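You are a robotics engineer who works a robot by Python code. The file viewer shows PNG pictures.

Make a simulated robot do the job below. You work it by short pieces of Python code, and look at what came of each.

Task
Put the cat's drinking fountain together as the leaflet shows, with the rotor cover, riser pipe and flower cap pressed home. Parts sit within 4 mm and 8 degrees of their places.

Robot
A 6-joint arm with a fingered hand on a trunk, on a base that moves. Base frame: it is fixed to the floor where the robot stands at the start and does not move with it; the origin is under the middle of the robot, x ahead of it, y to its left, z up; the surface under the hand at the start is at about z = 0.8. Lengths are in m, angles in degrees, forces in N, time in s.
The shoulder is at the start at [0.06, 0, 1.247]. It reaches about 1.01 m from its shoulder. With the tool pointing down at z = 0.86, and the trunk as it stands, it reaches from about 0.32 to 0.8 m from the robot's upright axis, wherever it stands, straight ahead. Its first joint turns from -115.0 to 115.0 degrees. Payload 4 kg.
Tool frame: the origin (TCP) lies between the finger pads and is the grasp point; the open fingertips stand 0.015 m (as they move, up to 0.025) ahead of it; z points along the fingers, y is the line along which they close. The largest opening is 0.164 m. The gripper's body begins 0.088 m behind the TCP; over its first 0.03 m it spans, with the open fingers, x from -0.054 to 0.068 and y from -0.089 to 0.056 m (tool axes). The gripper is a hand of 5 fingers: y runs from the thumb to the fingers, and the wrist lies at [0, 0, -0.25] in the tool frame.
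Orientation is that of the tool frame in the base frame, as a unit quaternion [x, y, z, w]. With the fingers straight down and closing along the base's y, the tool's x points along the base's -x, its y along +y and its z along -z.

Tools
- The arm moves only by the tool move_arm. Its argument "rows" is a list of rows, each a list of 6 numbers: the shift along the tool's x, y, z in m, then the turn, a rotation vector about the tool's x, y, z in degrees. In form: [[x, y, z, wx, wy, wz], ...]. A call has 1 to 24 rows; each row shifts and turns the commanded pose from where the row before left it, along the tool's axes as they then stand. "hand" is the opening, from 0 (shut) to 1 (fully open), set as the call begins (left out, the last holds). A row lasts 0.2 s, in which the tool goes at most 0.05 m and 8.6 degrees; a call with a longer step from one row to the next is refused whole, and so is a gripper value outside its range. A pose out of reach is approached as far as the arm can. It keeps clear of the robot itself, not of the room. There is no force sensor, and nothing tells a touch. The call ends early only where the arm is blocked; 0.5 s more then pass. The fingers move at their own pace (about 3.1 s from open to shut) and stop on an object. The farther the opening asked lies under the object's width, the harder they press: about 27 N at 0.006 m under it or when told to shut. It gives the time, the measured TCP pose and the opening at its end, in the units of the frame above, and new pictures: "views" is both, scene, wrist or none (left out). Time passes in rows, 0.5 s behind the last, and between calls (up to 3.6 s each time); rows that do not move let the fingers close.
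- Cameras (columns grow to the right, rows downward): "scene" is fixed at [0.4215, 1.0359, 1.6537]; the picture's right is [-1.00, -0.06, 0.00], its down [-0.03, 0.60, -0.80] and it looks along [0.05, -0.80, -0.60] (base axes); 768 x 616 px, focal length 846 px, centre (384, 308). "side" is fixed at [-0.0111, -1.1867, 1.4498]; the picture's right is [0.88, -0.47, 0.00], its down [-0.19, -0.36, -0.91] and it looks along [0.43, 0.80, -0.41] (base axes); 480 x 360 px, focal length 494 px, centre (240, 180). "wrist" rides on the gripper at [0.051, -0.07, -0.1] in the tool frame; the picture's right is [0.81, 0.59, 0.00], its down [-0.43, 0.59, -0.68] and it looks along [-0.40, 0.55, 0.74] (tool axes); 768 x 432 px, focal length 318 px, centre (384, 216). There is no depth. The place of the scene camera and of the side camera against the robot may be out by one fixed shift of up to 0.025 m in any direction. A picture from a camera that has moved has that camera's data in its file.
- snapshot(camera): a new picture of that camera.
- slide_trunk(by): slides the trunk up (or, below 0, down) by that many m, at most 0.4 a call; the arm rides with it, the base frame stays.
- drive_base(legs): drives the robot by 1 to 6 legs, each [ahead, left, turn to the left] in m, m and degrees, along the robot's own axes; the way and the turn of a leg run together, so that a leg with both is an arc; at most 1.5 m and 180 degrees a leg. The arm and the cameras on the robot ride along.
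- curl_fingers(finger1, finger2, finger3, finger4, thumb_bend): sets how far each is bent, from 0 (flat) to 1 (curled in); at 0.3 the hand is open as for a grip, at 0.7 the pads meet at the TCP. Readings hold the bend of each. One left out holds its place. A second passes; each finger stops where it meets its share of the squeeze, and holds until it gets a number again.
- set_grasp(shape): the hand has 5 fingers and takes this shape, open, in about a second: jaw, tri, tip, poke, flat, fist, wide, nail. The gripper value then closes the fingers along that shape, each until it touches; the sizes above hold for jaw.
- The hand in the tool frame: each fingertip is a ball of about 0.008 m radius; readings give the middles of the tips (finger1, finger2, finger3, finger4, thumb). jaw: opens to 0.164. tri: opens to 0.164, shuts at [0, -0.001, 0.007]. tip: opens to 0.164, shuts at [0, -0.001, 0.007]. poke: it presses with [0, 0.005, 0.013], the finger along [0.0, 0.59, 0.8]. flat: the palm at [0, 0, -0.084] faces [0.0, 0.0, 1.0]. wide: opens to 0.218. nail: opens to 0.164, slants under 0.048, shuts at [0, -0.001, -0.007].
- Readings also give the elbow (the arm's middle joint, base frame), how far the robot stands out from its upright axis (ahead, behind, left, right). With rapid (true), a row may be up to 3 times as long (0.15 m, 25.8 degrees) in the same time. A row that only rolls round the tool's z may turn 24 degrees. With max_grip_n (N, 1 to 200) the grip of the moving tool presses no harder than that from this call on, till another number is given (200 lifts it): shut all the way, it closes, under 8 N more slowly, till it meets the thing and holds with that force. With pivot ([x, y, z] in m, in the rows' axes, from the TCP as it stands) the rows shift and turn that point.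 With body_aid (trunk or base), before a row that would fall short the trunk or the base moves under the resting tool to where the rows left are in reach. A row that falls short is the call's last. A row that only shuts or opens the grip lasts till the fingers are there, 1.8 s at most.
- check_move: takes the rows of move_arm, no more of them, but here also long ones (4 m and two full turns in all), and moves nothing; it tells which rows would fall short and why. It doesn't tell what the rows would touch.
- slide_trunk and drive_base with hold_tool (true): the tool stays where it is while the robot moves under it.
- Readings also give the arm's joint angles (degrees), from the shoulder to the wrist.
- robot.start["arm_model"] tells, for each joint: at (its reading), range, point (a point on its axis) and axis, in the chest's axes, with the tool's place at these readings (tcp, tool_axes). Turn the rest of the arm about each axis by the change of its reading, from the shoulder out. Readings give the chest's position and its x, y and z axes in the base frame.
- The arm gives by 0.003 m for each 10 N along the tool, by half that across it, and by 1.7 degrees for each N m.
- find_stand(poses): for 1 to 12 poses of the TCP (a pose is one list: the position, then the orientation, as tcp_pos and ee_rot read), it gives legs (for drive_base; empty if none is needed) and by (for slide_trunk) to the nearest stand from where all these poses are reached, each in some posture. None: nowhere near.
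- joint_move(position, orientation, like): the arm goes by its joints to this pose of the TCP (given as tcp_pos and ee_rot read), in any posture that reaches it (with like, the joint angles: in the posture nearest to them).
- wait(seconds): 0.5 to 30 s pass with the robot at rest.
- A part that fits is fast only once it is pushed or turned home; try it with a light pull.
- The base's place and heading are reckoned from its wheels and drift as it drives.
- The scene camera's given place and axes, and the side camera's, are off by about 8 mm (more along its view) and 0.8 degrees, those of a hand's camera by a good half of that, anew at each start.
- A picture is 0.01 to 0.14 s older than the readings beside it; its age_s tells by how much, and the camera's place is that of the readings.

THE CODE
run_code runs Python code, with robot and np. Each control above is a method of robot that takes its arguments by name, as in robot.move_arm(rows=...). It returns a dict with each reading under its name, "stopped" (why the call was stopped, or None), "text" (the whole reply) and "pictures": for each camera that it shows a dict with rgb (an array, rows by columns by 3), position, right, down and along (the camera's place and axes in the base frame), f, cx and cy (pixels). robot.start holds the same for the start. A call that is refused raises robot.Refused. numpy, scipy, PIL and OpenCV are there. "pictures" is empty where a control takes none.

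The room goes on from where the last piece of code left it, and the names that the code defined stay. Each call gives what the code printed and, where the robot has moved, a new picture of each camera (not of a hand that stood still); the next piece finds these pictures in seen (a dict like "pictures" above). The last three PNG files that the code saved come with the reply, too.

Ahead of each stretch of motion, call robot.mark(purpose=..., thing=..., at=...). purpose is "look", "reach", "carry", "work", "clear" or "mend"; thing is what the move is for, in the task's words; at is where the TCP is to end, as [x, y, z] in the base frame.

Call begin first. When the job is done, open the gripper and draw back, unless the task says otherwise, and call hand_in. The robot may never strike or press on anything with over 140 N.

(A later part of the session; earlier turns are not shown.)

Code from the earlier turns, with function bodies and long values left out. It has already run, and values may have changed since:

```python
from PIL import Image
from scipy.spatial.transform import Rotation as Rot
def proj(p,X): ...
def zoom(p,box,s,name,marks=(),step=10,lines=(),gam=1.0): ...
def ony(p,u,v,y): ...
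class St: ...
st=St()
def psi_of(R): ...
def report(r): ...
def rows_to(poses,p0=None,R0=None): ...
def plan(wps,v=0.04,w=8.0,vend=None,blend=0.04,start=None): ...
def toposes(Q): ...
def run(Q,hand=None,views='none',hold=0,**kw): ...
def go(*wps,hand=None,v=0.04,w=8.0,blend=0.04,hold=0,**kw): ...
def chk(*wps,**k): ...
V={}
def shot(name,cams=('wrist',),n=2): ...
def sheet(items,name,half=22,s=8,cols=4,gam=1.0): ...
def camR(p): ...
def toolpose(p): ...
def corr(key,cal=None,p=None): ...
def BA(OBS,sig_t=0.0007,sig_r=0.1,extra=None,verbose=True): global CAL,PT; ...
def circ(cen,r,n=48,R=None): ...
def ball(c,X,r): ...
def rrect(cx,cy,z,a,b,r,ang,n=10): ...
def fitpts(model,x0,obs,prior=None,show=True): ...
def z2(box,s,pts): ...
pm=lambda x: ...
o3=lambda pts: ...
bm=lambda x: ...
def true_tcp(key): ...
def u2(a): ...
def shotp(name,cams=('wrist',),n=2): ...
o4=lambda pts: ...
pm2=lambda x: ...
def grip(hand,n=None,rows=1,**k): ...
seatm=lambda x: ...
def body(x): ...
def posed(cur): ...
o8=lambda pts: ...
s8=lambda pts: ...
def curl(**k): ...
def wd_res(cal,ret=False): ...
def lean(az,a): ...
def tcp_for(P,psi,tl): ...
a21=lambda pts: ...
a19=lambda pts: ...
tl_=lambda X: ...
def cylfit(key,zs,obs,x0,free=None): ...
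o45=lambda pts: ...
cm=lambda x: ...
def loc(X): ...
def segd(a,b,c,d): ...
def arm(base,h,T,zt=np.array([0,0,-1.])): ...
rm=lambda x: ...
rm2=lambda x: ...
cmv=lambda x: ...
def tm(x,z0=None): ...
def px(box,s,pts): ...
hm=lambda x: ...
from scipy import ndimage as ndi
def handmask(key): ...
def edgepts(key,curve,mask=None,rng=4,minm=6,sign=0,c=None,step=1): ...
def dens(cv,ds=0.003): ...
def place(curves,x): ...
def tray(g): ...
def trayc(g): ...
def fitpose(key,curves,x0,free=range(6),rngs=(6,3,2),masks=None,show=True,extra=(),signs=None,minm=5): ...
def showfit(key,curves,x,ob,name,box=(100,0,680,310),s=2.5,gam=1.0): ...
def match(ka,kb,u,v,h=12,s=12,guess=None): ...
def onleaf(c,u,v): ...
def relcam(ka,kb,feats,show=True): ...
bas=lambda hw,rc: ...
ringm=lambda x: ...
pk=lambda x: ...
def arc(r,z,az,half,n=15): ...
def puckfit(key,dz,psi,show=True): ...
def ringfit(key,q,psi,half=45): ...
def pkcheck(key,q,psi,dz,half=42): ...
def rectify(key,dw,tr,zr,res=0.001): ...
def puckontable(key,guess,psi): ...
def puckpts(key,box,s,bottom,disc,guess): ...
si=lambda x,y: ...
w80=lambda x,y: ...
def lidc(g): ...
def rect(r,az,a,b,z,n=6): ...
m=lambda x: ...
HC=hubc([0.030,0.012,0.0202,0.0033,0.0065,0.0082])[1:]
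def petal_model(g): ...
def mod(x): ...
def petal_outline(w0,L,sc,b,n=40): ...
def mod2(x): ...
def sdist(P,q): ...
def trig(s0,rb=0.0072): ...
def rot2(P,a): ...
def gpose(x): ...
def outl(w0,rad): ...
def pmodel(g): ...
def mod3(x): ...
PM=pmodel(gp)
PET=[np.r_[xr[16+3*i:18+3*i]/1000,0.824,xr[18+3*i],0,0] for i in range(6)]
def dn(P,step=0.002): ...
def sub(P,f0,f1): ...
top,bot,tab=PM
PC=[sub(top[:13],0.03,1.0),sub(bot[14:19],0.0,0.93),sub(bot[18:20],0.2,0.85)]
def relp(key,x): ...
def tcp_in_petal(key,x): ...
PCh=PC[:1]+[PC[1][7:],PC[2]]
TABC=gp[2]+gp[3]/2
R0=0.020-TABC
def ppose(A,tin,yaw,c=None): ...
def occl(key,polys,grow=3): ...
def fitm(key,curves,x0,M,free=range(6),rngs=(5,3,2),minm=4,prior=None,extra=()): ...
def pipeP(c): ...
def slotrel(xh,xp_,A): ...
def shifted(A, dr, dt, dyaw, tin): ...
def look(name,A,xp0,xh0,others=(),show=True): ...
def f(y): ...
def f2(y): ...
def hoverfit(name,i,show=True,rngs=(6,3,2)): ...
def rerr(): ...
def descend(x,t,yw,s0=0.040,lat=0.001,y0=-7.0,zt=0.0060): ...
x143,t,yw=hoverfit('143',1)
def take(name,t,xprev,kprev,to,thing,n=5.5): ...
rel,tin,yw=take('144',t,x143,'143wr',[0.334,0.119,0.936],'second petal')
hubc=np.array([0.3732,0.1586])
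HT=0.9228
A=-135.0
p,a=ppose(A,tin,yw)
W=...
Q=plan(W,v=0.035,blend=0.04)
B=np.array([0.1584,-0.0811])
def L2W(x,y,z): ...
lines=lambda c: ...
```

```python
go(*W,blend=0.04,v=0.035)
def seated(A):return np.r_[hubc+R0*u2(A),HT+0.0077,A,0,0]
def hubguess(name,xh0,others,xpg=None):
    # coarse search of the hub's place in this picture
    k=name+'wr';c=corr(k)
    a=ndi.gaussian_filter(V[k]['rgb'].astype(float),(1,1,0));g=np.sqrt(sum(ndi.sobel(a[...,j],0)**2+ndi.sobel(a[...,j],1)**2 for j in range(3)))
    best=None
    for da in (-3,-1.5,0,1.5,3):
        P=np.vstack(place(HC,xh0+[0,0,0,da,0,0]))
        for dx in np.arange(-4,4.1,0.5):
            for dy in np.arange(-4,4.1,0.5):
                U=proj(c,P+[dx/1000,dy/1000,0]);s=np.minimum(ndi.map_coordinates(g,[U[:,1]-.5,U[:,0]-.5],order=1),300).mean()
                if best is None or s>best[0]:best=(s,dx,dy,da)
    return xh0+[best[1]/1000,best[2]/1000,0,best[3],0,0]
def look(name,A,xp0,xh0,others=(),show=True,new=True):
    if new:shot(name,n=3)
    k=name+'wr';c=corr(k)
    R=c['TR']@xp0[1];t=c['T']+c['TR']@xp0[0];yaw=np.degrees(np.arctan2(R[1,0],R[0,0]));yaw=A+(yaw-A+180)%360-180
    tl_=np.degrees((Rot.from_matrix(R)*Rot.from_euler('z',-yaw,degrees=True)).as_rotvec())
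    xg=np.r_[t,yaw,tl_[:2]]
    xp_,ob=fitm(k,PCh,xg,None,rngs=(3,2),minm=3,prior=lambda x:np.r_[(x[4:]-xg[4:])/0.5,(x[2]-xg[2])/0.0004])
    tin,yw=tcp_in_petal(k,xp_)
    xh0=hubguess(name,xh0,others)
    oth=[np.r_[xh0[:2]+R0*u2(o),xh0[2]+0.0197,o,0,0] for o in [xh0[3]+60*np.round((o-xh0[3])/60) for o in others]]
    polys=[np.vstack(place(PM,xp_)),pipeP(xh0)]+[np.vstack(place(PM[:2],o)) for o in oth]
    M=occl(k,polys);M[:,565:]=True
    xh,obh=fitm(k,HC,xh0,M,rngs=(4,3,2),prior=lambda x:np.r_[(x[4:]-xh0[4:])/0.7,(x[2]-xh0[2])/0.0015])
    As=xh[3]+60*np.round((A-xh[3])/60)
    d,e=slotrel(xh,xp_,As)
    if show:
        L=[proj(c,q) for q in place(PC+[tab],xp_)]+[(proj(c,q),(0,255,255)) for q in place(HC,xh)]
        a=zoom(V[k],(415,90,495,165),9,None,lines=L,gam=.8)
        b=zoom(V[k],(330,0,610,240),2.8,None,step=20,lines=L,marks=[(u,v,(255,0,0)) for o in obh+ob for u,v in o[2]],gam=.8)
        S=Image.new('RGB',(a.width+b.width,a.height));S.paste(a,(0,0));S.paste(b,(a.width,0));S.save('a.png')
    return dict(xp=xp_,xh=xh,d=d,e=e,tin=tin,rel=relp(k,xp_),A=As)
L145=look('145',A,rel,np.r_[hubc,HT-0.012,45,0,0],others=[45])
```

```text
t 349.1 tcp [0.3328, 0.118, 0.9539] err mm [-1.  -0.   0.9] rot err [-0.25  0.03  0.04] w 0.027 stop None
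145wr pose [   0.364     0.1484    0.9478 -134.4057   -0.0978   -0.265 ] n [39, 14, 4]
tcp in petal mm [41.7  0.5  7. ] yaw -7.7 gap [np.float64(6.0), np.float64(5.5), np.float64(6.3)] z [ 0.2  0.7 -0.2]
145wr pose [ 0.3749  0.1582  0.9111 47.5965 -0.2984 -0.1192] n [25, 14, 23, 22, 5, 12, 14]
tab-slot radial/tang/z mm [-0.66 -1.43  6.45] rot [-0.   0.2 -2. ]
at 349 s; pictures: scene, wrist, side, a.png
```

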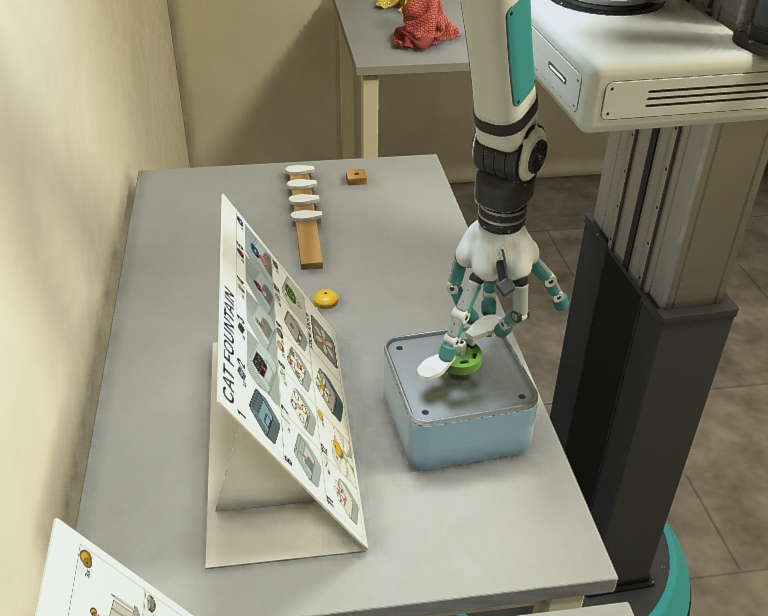

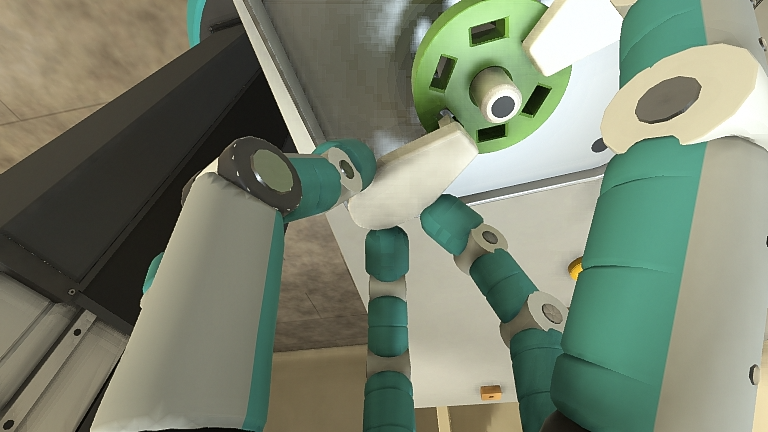

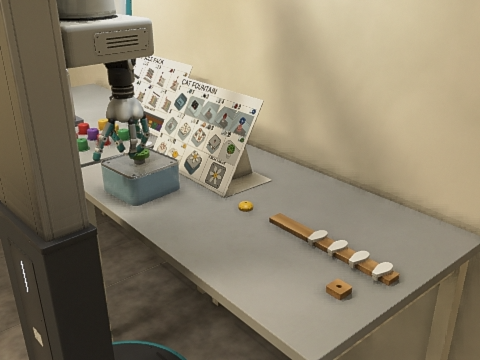

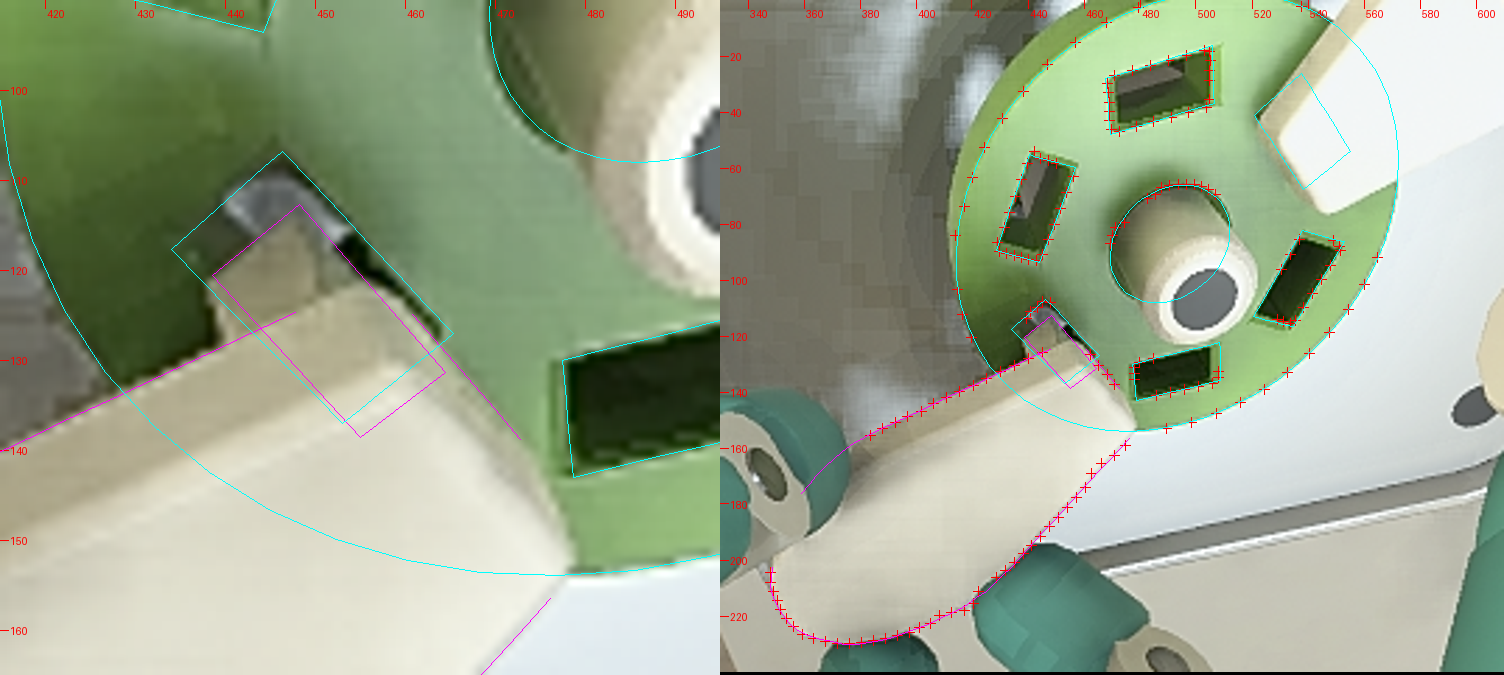

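```python
p,a=shifted(-133.5,0.0005,0.0011,1.0,L145['tin']);e=rerr()
p=p+0.3*e[:2]
go((p[0],p[1],st.p[2]-0.0045,a),v=0.004)
L146=look('146',-133.5,L145['rel'],np.r_[L145['xh'][:3],46.3,0,0],others=[45])
```

```text
t 350.0 tcp [0.3343, 0.1158, 0.9481] err mm [-0.1 -0.7 -0.4] rot err [-0.18  0.18 -0.13] w 0.027 stop None
146wr pose [   0.3642    0.1481    0.9417 -133.7824   -0.3108   -0.23  ] n [39, 14, 4]
tcp in petal mm [41.7  0.6  7. ] yaw -7.7 gap [np.float64(6.0), np.float64(5.6), np.float64(6.3)] z [ 0.2  0.7 -0.3]
146wr pose [ 0.3747  0.1593  0.9103 46.0341  0.0324 -0.0406] n [24, 13, 19, 24, 4, 7, 16]
tab-slot radial/tang/z mm [0.12 0.41 1.12] rot [ 0.4 -0.1  0.2]
at 350 s; pictures: scene, wrist, side, a.png
```

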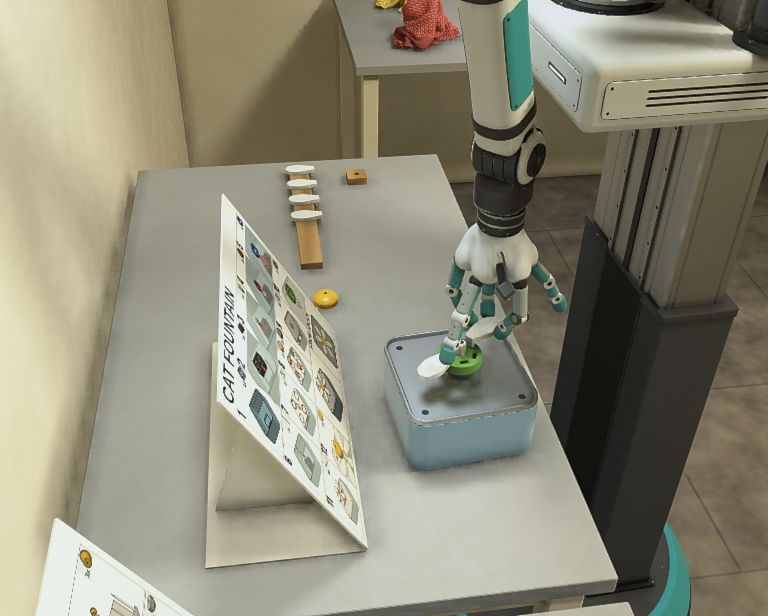

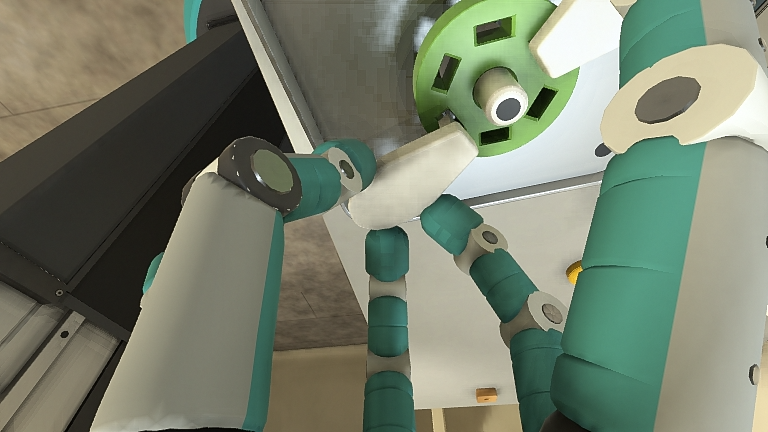

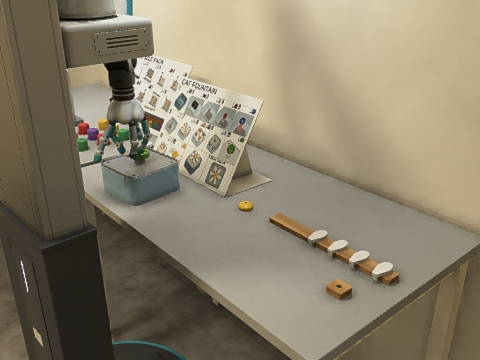

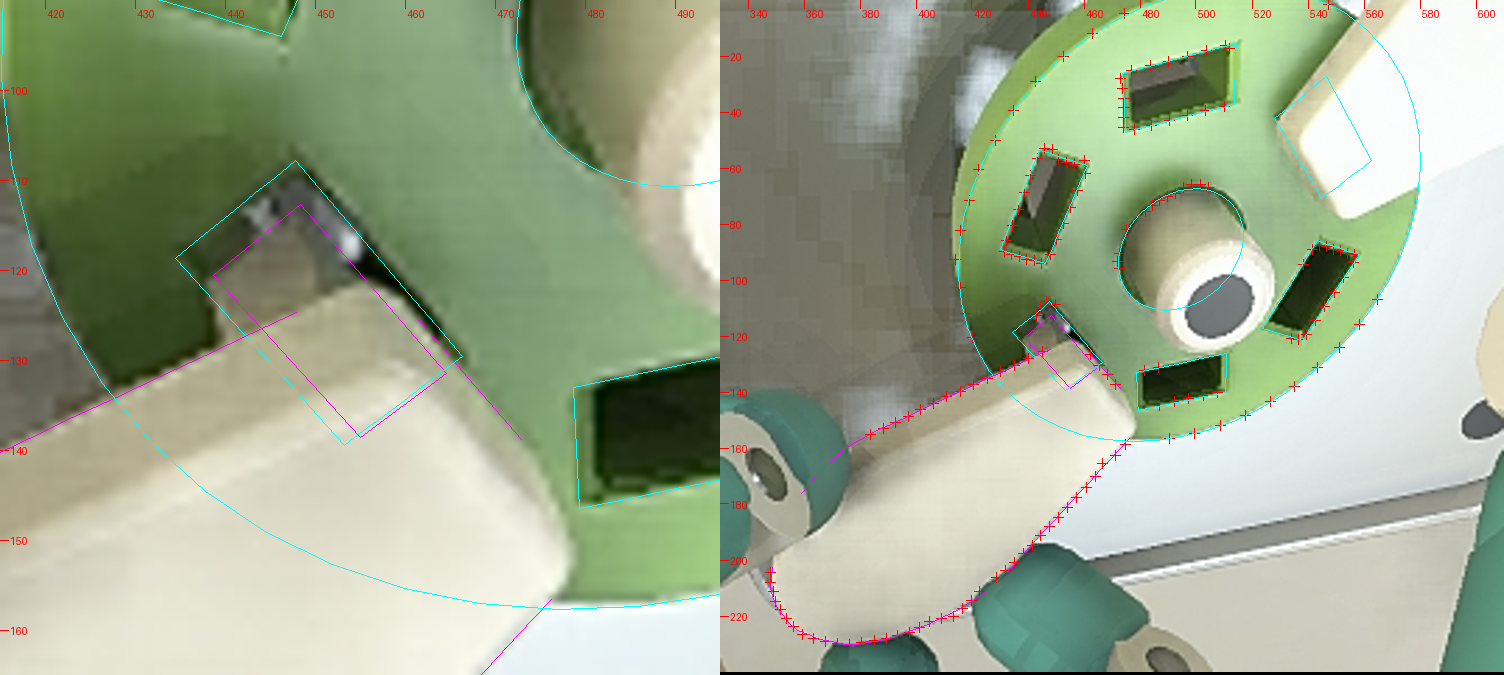

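```python
go((st.p[0],st.p[1],st.p[2]-0.005,st.psi),v=0.0025)
L147=look('147',-133.5,L146['rel'],np.r_[L146['xh'][:4],0,0],others=[45])
def moved(La,Lb):
    f=lambda L:L['rel'][0]+L['rel'][1]@[TABC,0,-0.018]
    d=(f(Lb)-f(La))*1000;print('tab moved in hand',np.round(d,2));return d
dm=moved(L146,L147)
if np.linalg.norm(dm)<0.9 and L147['d'][2]<-0.002:
    go((st.p[0],st.p[1],st.p[2]-(0.0104+L147['d'][2]),st.psi),v=0.004)
    L148=look('148',-133.5,L146['rel'],np.r_[L147['xh'][:4],0,0],others=[45]);moved(L146,L148)
```

```text
t 351.2 tcp [0.3343, 0.1154, 0.9436] err mm [-0.1 -1.1  0.1] rot err [-0.18  0.18 -0.13] w 0.027 stop None
147wr pose [   0.3631    0.1459    0.9372 -133.8398   -0.0851   -0.2522] n [38, 14, 4]
tcp in petal mm [41.8  0.5  7.1] yaw -7.4 gap [np.float64(5.8), np.float64(5.6), np.float64(6.4)] z [ 0.3  0.9 -0.1]
147wr pose [ 0.3731  0.1575  0.9099 48.4462 -0.1899 -0.0821] n [23, 20, 19, 20, 9, 16]
tab-slot radial/tang/z mm [-0.02  0.14 -3.02] rot [ 0.1  0.2 -2.3]
tab moved in hand [0.17 0.23 0.07]
t 352.5 tcp [0.335, 0.1153, 0.9367] err mm [ 0.6 -1.2  0.6] rot err [-0.15  0.07 -0.13] w 0.027 stop None
148wr pose [   0.3643    0.1461    0.9308 -134.1562    0.1419   -0.4857] n [39, 14, 2]
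tcp in petal mm [41.9  0.3  7.3] yaw -7.2 gap [np.float64(5.6), np.float64(5.6), np.float64(6.6)] z [0.4 1.1 0.1]
148wr pose [ 0.3737  0.1585  0.9112 50.3811  0.2388  0.1936] n [24, 21, 19, 21, 12, 10]
tab-slot radial/tang/z mm [  0.15   0.37 -10.64] rot [ 0.6  0.4 -4.5]
tab moved in hand [0.39 0.46 0.16]
at 352 s; pictures: scene, wrist, side, a.png
```

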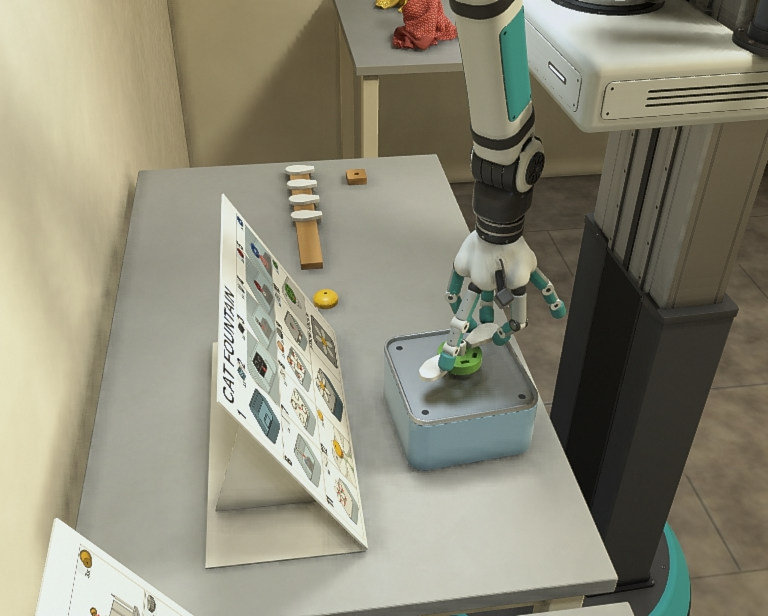

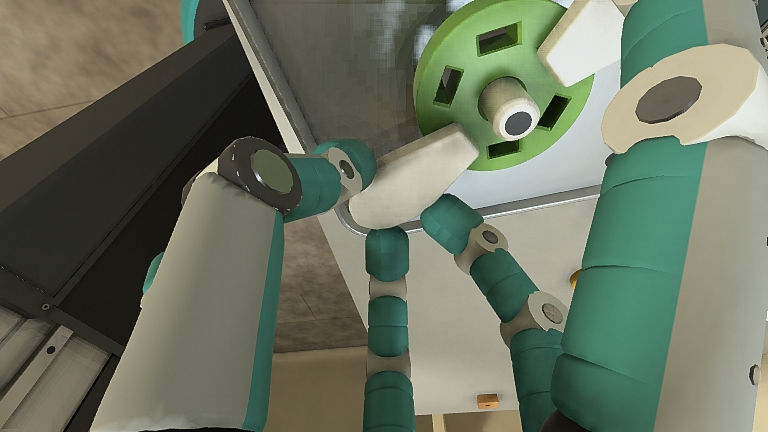

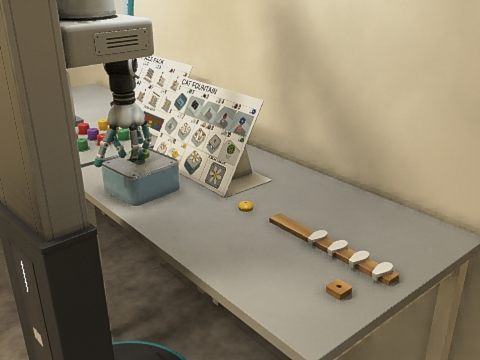

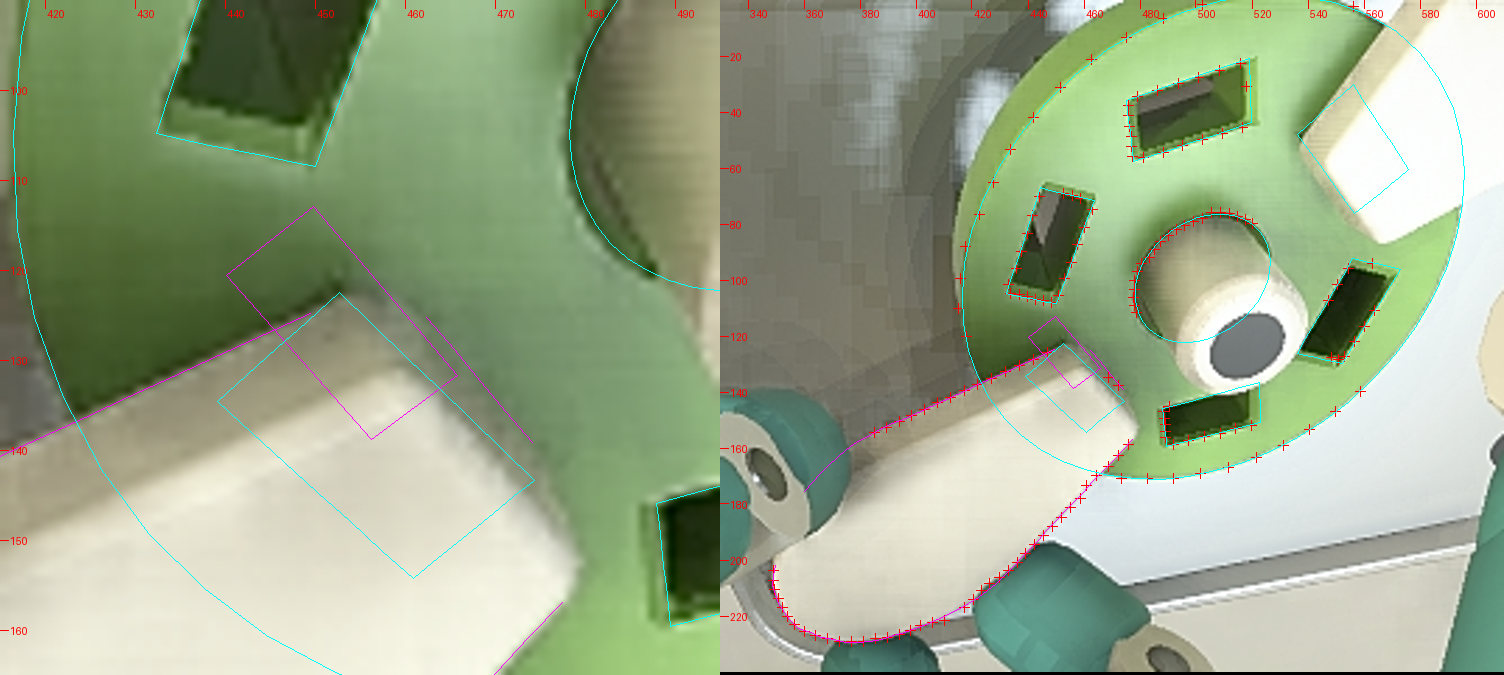

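```python
p,a=shifted(-132,0.0,-0.0003,3.0,L148['tin'])
go((p[0],p[1],st.p[2],a),v=0.003,w=3)
L149=look('149',-131,L146['rel'],np.r_[L148['xh'][:4],0,0],others=[45])
robot.mark(purpose='clear',thing='second petal',at=[st.p[0],st.p[1],0.966])
r=grip(0.27,rows=1)
go((st.p[0],st.p[1],0.966,st.psi),v=0.012)
shot('150',('wrist','scene','side'),n=3)
a=zoom(V['150si'],(105,130,175,180),10,None);b=zoom(V['150wr'],(330,0,630,200),2.5,None)
S=Image.new('RGB',(1450,500));S.paste(a,(0,0));S.paste(b,(700,0));S.save('b.png')
```

```text
t 353.3 tcp [0.3357, 0.1149, 0.9363] err mm [ 0.  -0.5  0.2] rot err [-0.07 -0.15 -0.09] w 0.0284 stop None
149wr pose [   0.3645    0.1462    0.9308 -131.7719    0.0163   -0.5996] n [38, 14, 2]
tcp in petal mm [41.6  0.3  7. ] yaw -6.6 gap [np.float64(6.2), np.float64(6.6), np.float64(7.3)] z [-0.6 -0.6  0.8]
149wr pose [ 0.3732  0.1592  0.9114 50.8649  0.0881  0.1249] n [26, 20, 23, 17, 10, 11]
tab-slot radial/tang/z mm [  0.21   1.47 -10.9 ] rot [ 0.6  0.4 -2.6]
t 355.0 tcp [0.3356, 0.115, 0.9358] err mm [-0.1 -0.4 -0.3] rot err [-0.21 -0.08  0.06] w 0.0432 stop None
tips [[112.8, -37.2, -10.6], [18.0, 24.6, 7.3], [-18.5, 24.1, 7.2], [-111.7, -36.6, -8.9], [0.3, -29.8, 6.0]] [0.0, 0.59, 0.59, 0.0, 0.59]
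t 356.3 tcp [0.3369, 0.1145, 0.9666] err mm [ 1.2 -0.9  0.6] rot err [-0.21 -0.08  0.06] w 0.0432 stop None
at 356 s; pictures: scene, wrist, side, a.png, b.png
```

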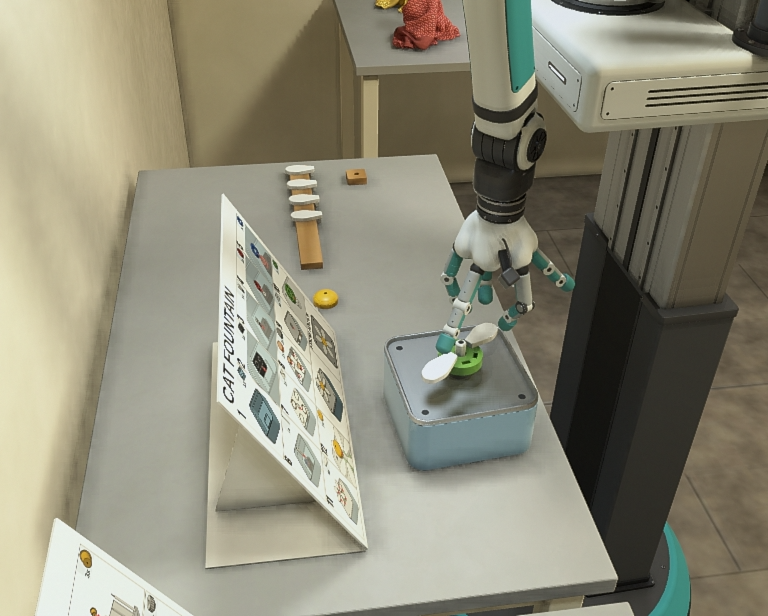

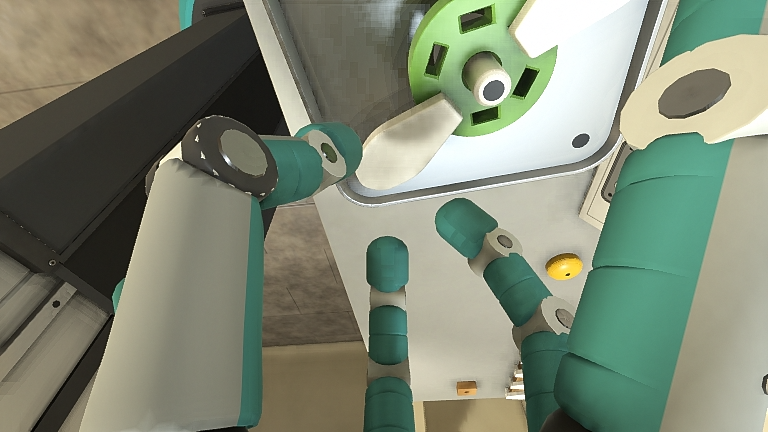

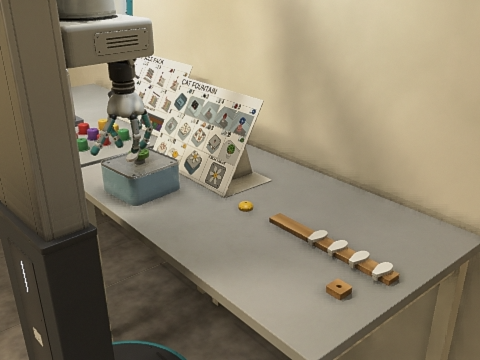

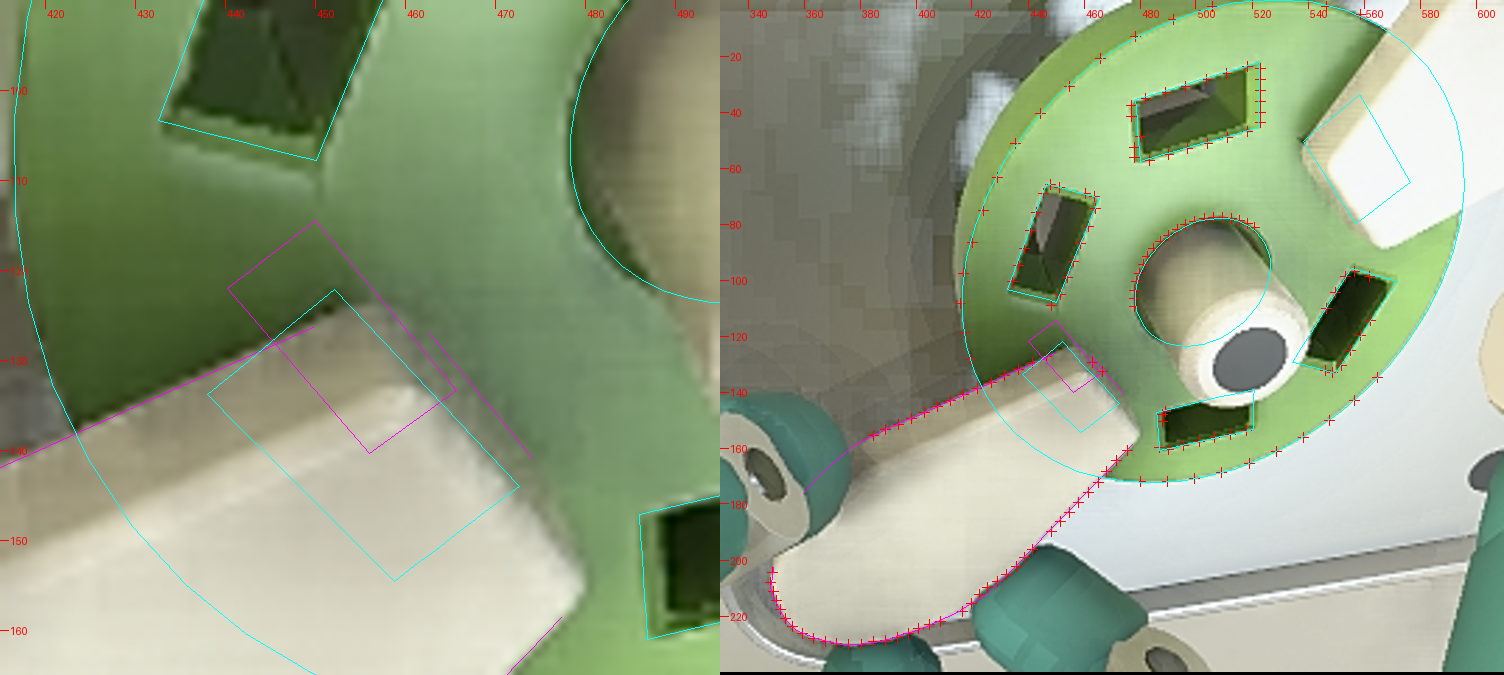

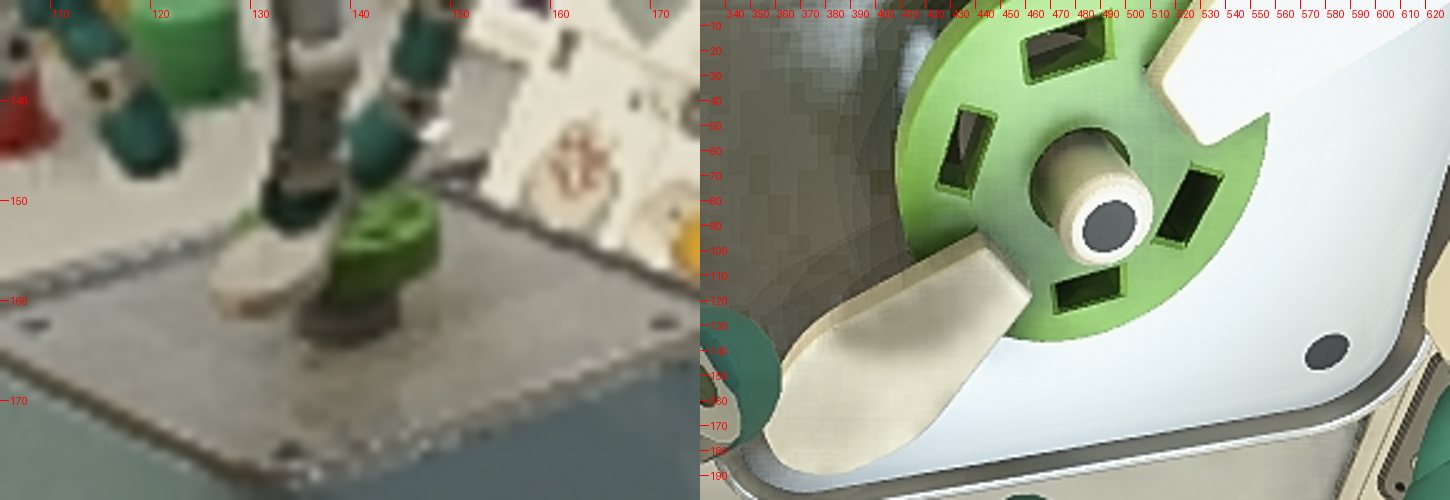

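```python
p,a=gpose(PET[2]);a+=1.7;print(p,a)
W=[(0.385,0.085,0.972,-126),(0.47,-0.02,0.965,-85),(p[0]-0.012,p[1]+0.02,0.895,a-3),(p[0],p[1],0.850,a)]
chk(*W,blend=0.05)
robot.mark(purpose='reach',thing='third petal',at=[p[0],p[1],0.83])
go(*W,blend=0.05,v=0.04)
x151,t,yw=hoverfit('151',2)
zoom(seen['scene'] if False else robot.snapshot(camera='scene')['pictures']['scene'],(400,305,520,400),8,'b.png')
```

```text
[ 0.6651 -0.3424] 5.944088434103059
21 every row is in reach
fingertips at the last pose, as now bent (base frame): [[0.556, -0.391, 0.862], [0.645, -0.321, 0.845], [0.681, -0.317, 0.845], [0.779, -0.367, 0.861], [0.668, -0.373, 0.846]]
t 361.0 tcp [0.6654, -0.3451, 0.8518] err mm [ 0.3 -2.7  1.8] rot err [ 0.01 -0.11  0.36] w 0.0432 stop None
151wr pose [ 0.6252 -0.3519  0.824  12.2649  0.      0.    ] n [40, 14, 4]
tcp in petal mm [41.2 -1.1 28.6] yaw -6.0 gap [np.float64(11.5), np.float64(13.4), np.float64(15.9)] z [21.2 21.4 22.6]
at 361 s; pictures: scene, wrist, side, a.png, b.png
```

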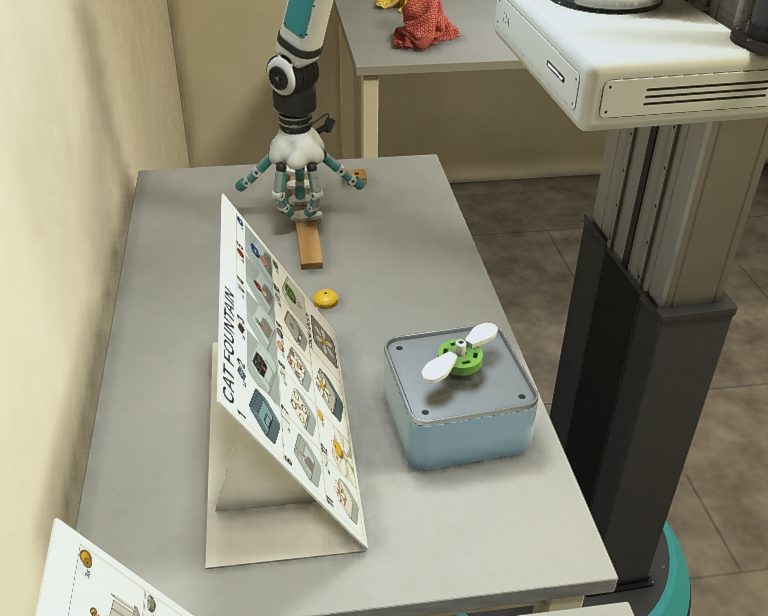

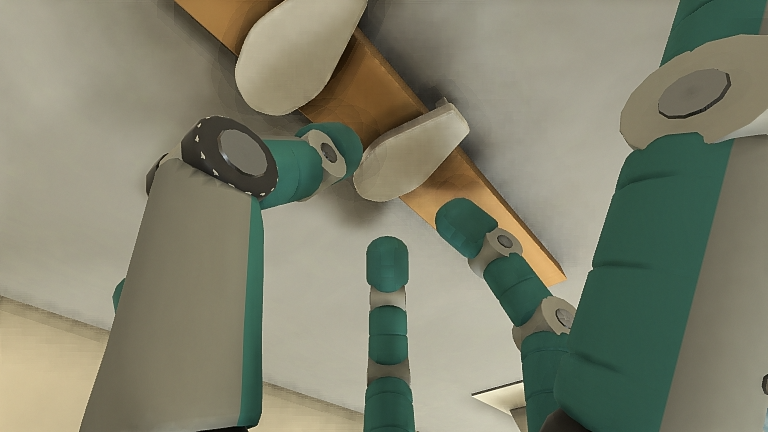

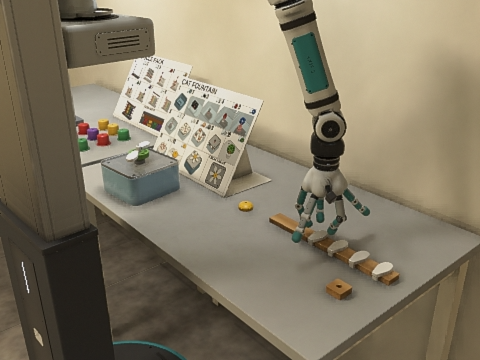

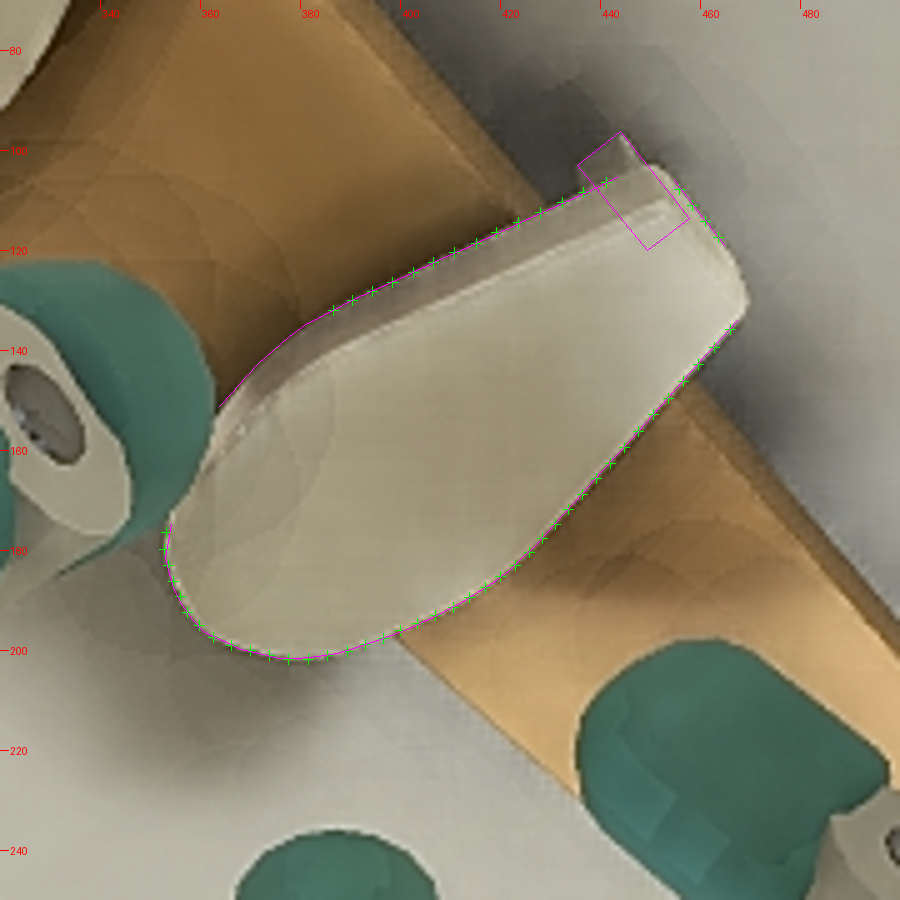

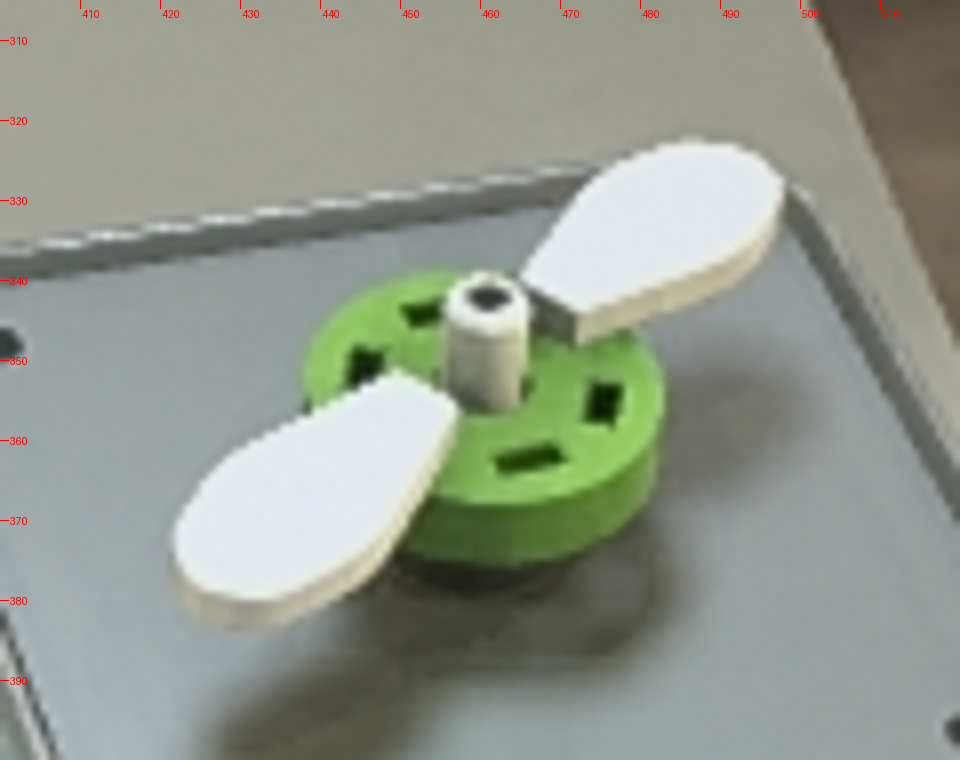

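```python
descend(x151,t,yw)
PET[2][:4]=np.r_[x151[:2],0.824,x151[3]]
x152,t,yw=hoverfit('152',2)
ok=abs(t[0]-0.040)<0.002 and abs(t[1]-0.001)<0.0018 and t[2]<0.0088
print(ok)
if ok: rel,tin,yw=take('153',t,x152,'152wr',[0.353,0.211,0.936],'third petal')
```

```text
to [ 0.6637 -0.3419] 0.8276 4.9
t 362.5 tcp [0.6636, -0.3438, 0.8294] err mm [-0.1 -1.9  1.8] rot err [0.11 0.12 0.24] w 0.0436 stop None
152wr pose [ 0.6253 -0.353   0.8231 12.3523  0.      0.    ] n [40, 14, 4]
tcp in petal mm [39.8  0.4  6.8] yaw -7.1 gap [np.float64(13.5), np.float64(13.7), np.float64(14.2)] z [-0.3 -0.4  0.7]
True
t 364.4 tcp [0.6656, -0.3435, 0.8305] err mm [ 1.9 -1.6  3.5] rot err [0.   0.   0.35] w 0.0278 stop None
[[101.4, -33.2, -0.8], [13.3, 19.4, 6.2], [-12.1, 15.6, 5.7], [-99.0, -32.2, 0.2], [0.1, -21.9, 6.7]]
t 366.3 tcp [0.6646, -0.342, 0.8516] err mm [ 0.9 -0.1  1.6] rot err [0.   0.   0.24] w 0.0271 stop None
153wr pose [ 0.6228 -0.3505  0.8456  9.0027  0.2659  0.6104] n [39, 14, 4]
tcp in petal mm [41.8  1.6  7. ] yaw -3.8 gap [np.float64(6.4), np.float64(5.8), np.float64(5.7)] z [-0.1 -0.3  0.4]
[[98.6, -32.8, 0.0], [14.4, 18.1, 6.9], [-12.1, 15.7, 7.3], [-102.7, -33.8, -2.0], [0.1, -21.9, 6.7]]
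at 366 s; pictures: scene, wrist, side, a.png
```

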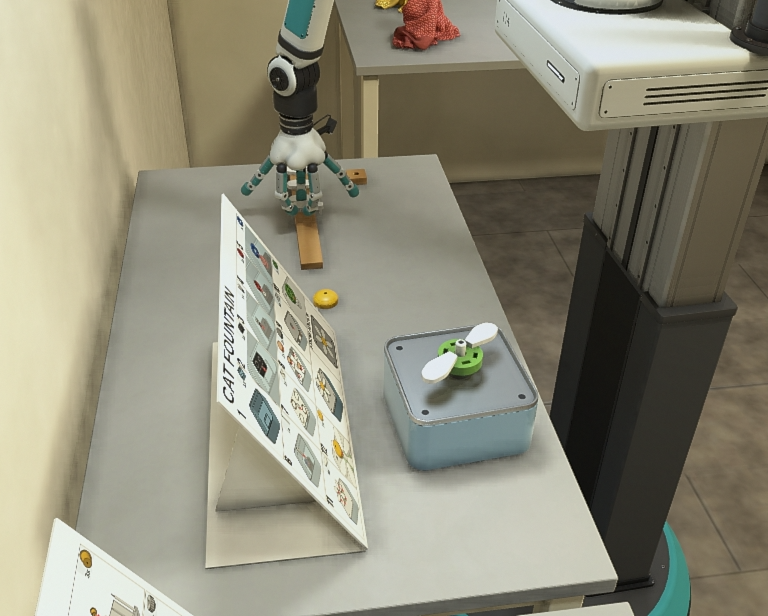

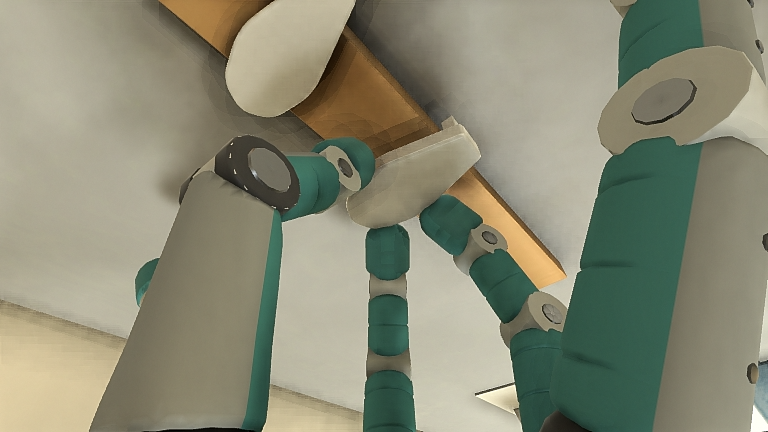

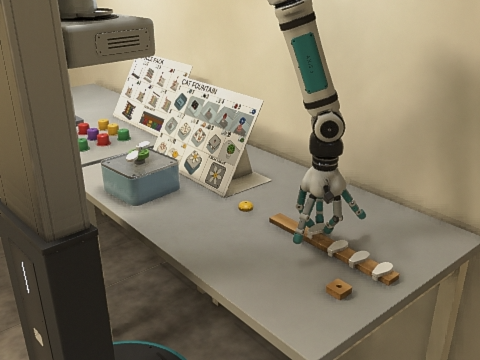

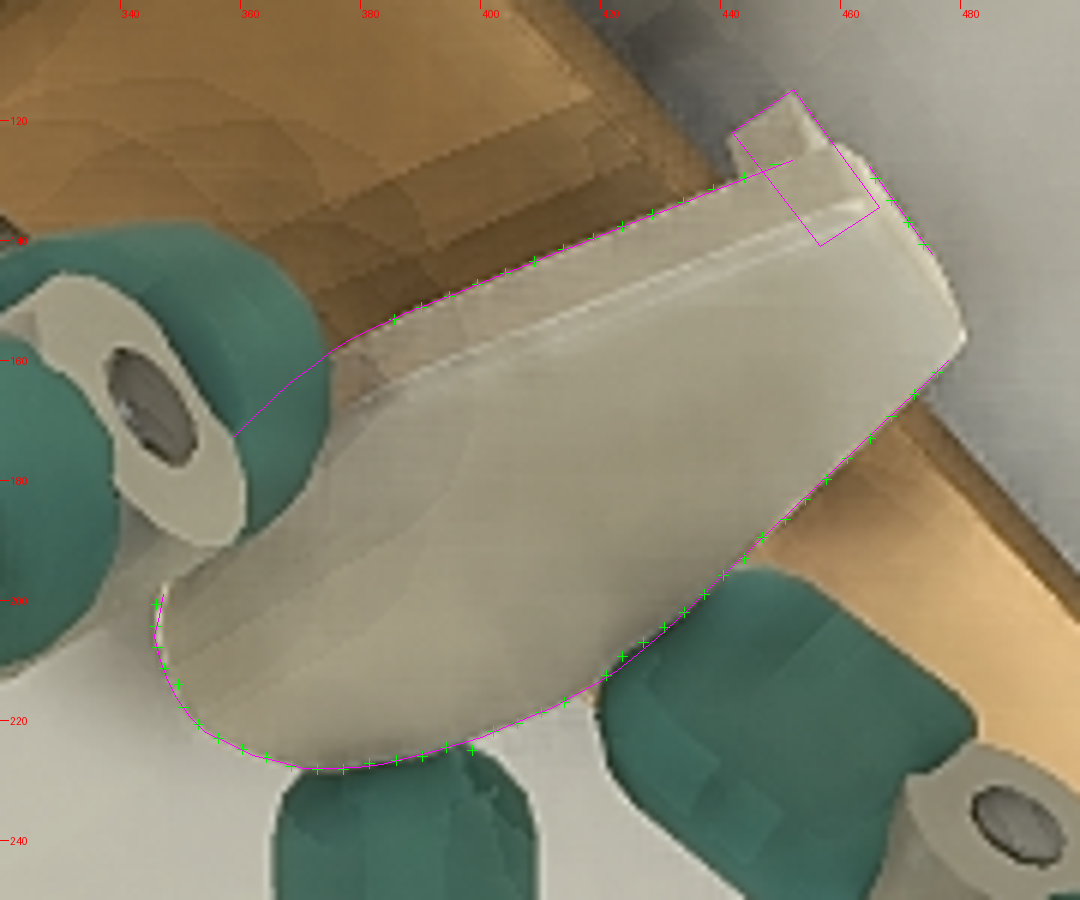

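```python
A=110.8;p,a=ppose(A,tin,yw);print(p,a)
W=[(0.648,-0.32,0.895,st.psi+3),(0.48,0.0,0.975,60),(0.40,0.17,0.985,a-8),(p[0]+0.002,p[1],0.978,a),(p[0],p[1],0.953,a)]
chk(*W,blend=0.04)
go(*W,blend=0.04,v=0.038)
L154=look('154',A,rel,np.r_[hubc,HT-0.012,50.8,0,0],others=[51,-129])
```

```text
[0.3515 0.2113] 107.0276531236914
19 every row is in reach
fingertips at the last pose, as now bent (base frame): [[0.41, 0.126, 0.953], [0.338, 0.192, 0.946], [0.332, 0.217, 0.946], [0.352, 0.319, 0.955], [0.372, 0.217, 0.946]]
t 371.5 tcp [0.3502, 0.2102, 0.954] err mm [-1.3 -1.1  1. ] rot err [-0.23 -0.12 -0.19] w 0.0271 stop None
154wr pose [  0.3681   0.1702   0.9474 110.0022  -1.3099  -0.2006] n [40, 14, 4]
tcp in petal mm [41.8  1.7  7.5] yaw -3.2 gap [np.float64(6.3), np.float64(5.9), np.float64(5.7)] z [0.2 0.3 0.9]
154wr pose [ 0.3727  0.1583  0.9112 51.2455  0.6567 -0.1085] n [20, 11, 6, 8, 24, 24]
tab-slot radial/tang/z mm [-2.74 -0.22  5.61] rot [ 0.6  1.9 -1.2]
at 372 s; pictures: scene, wrist, side, a.png
```

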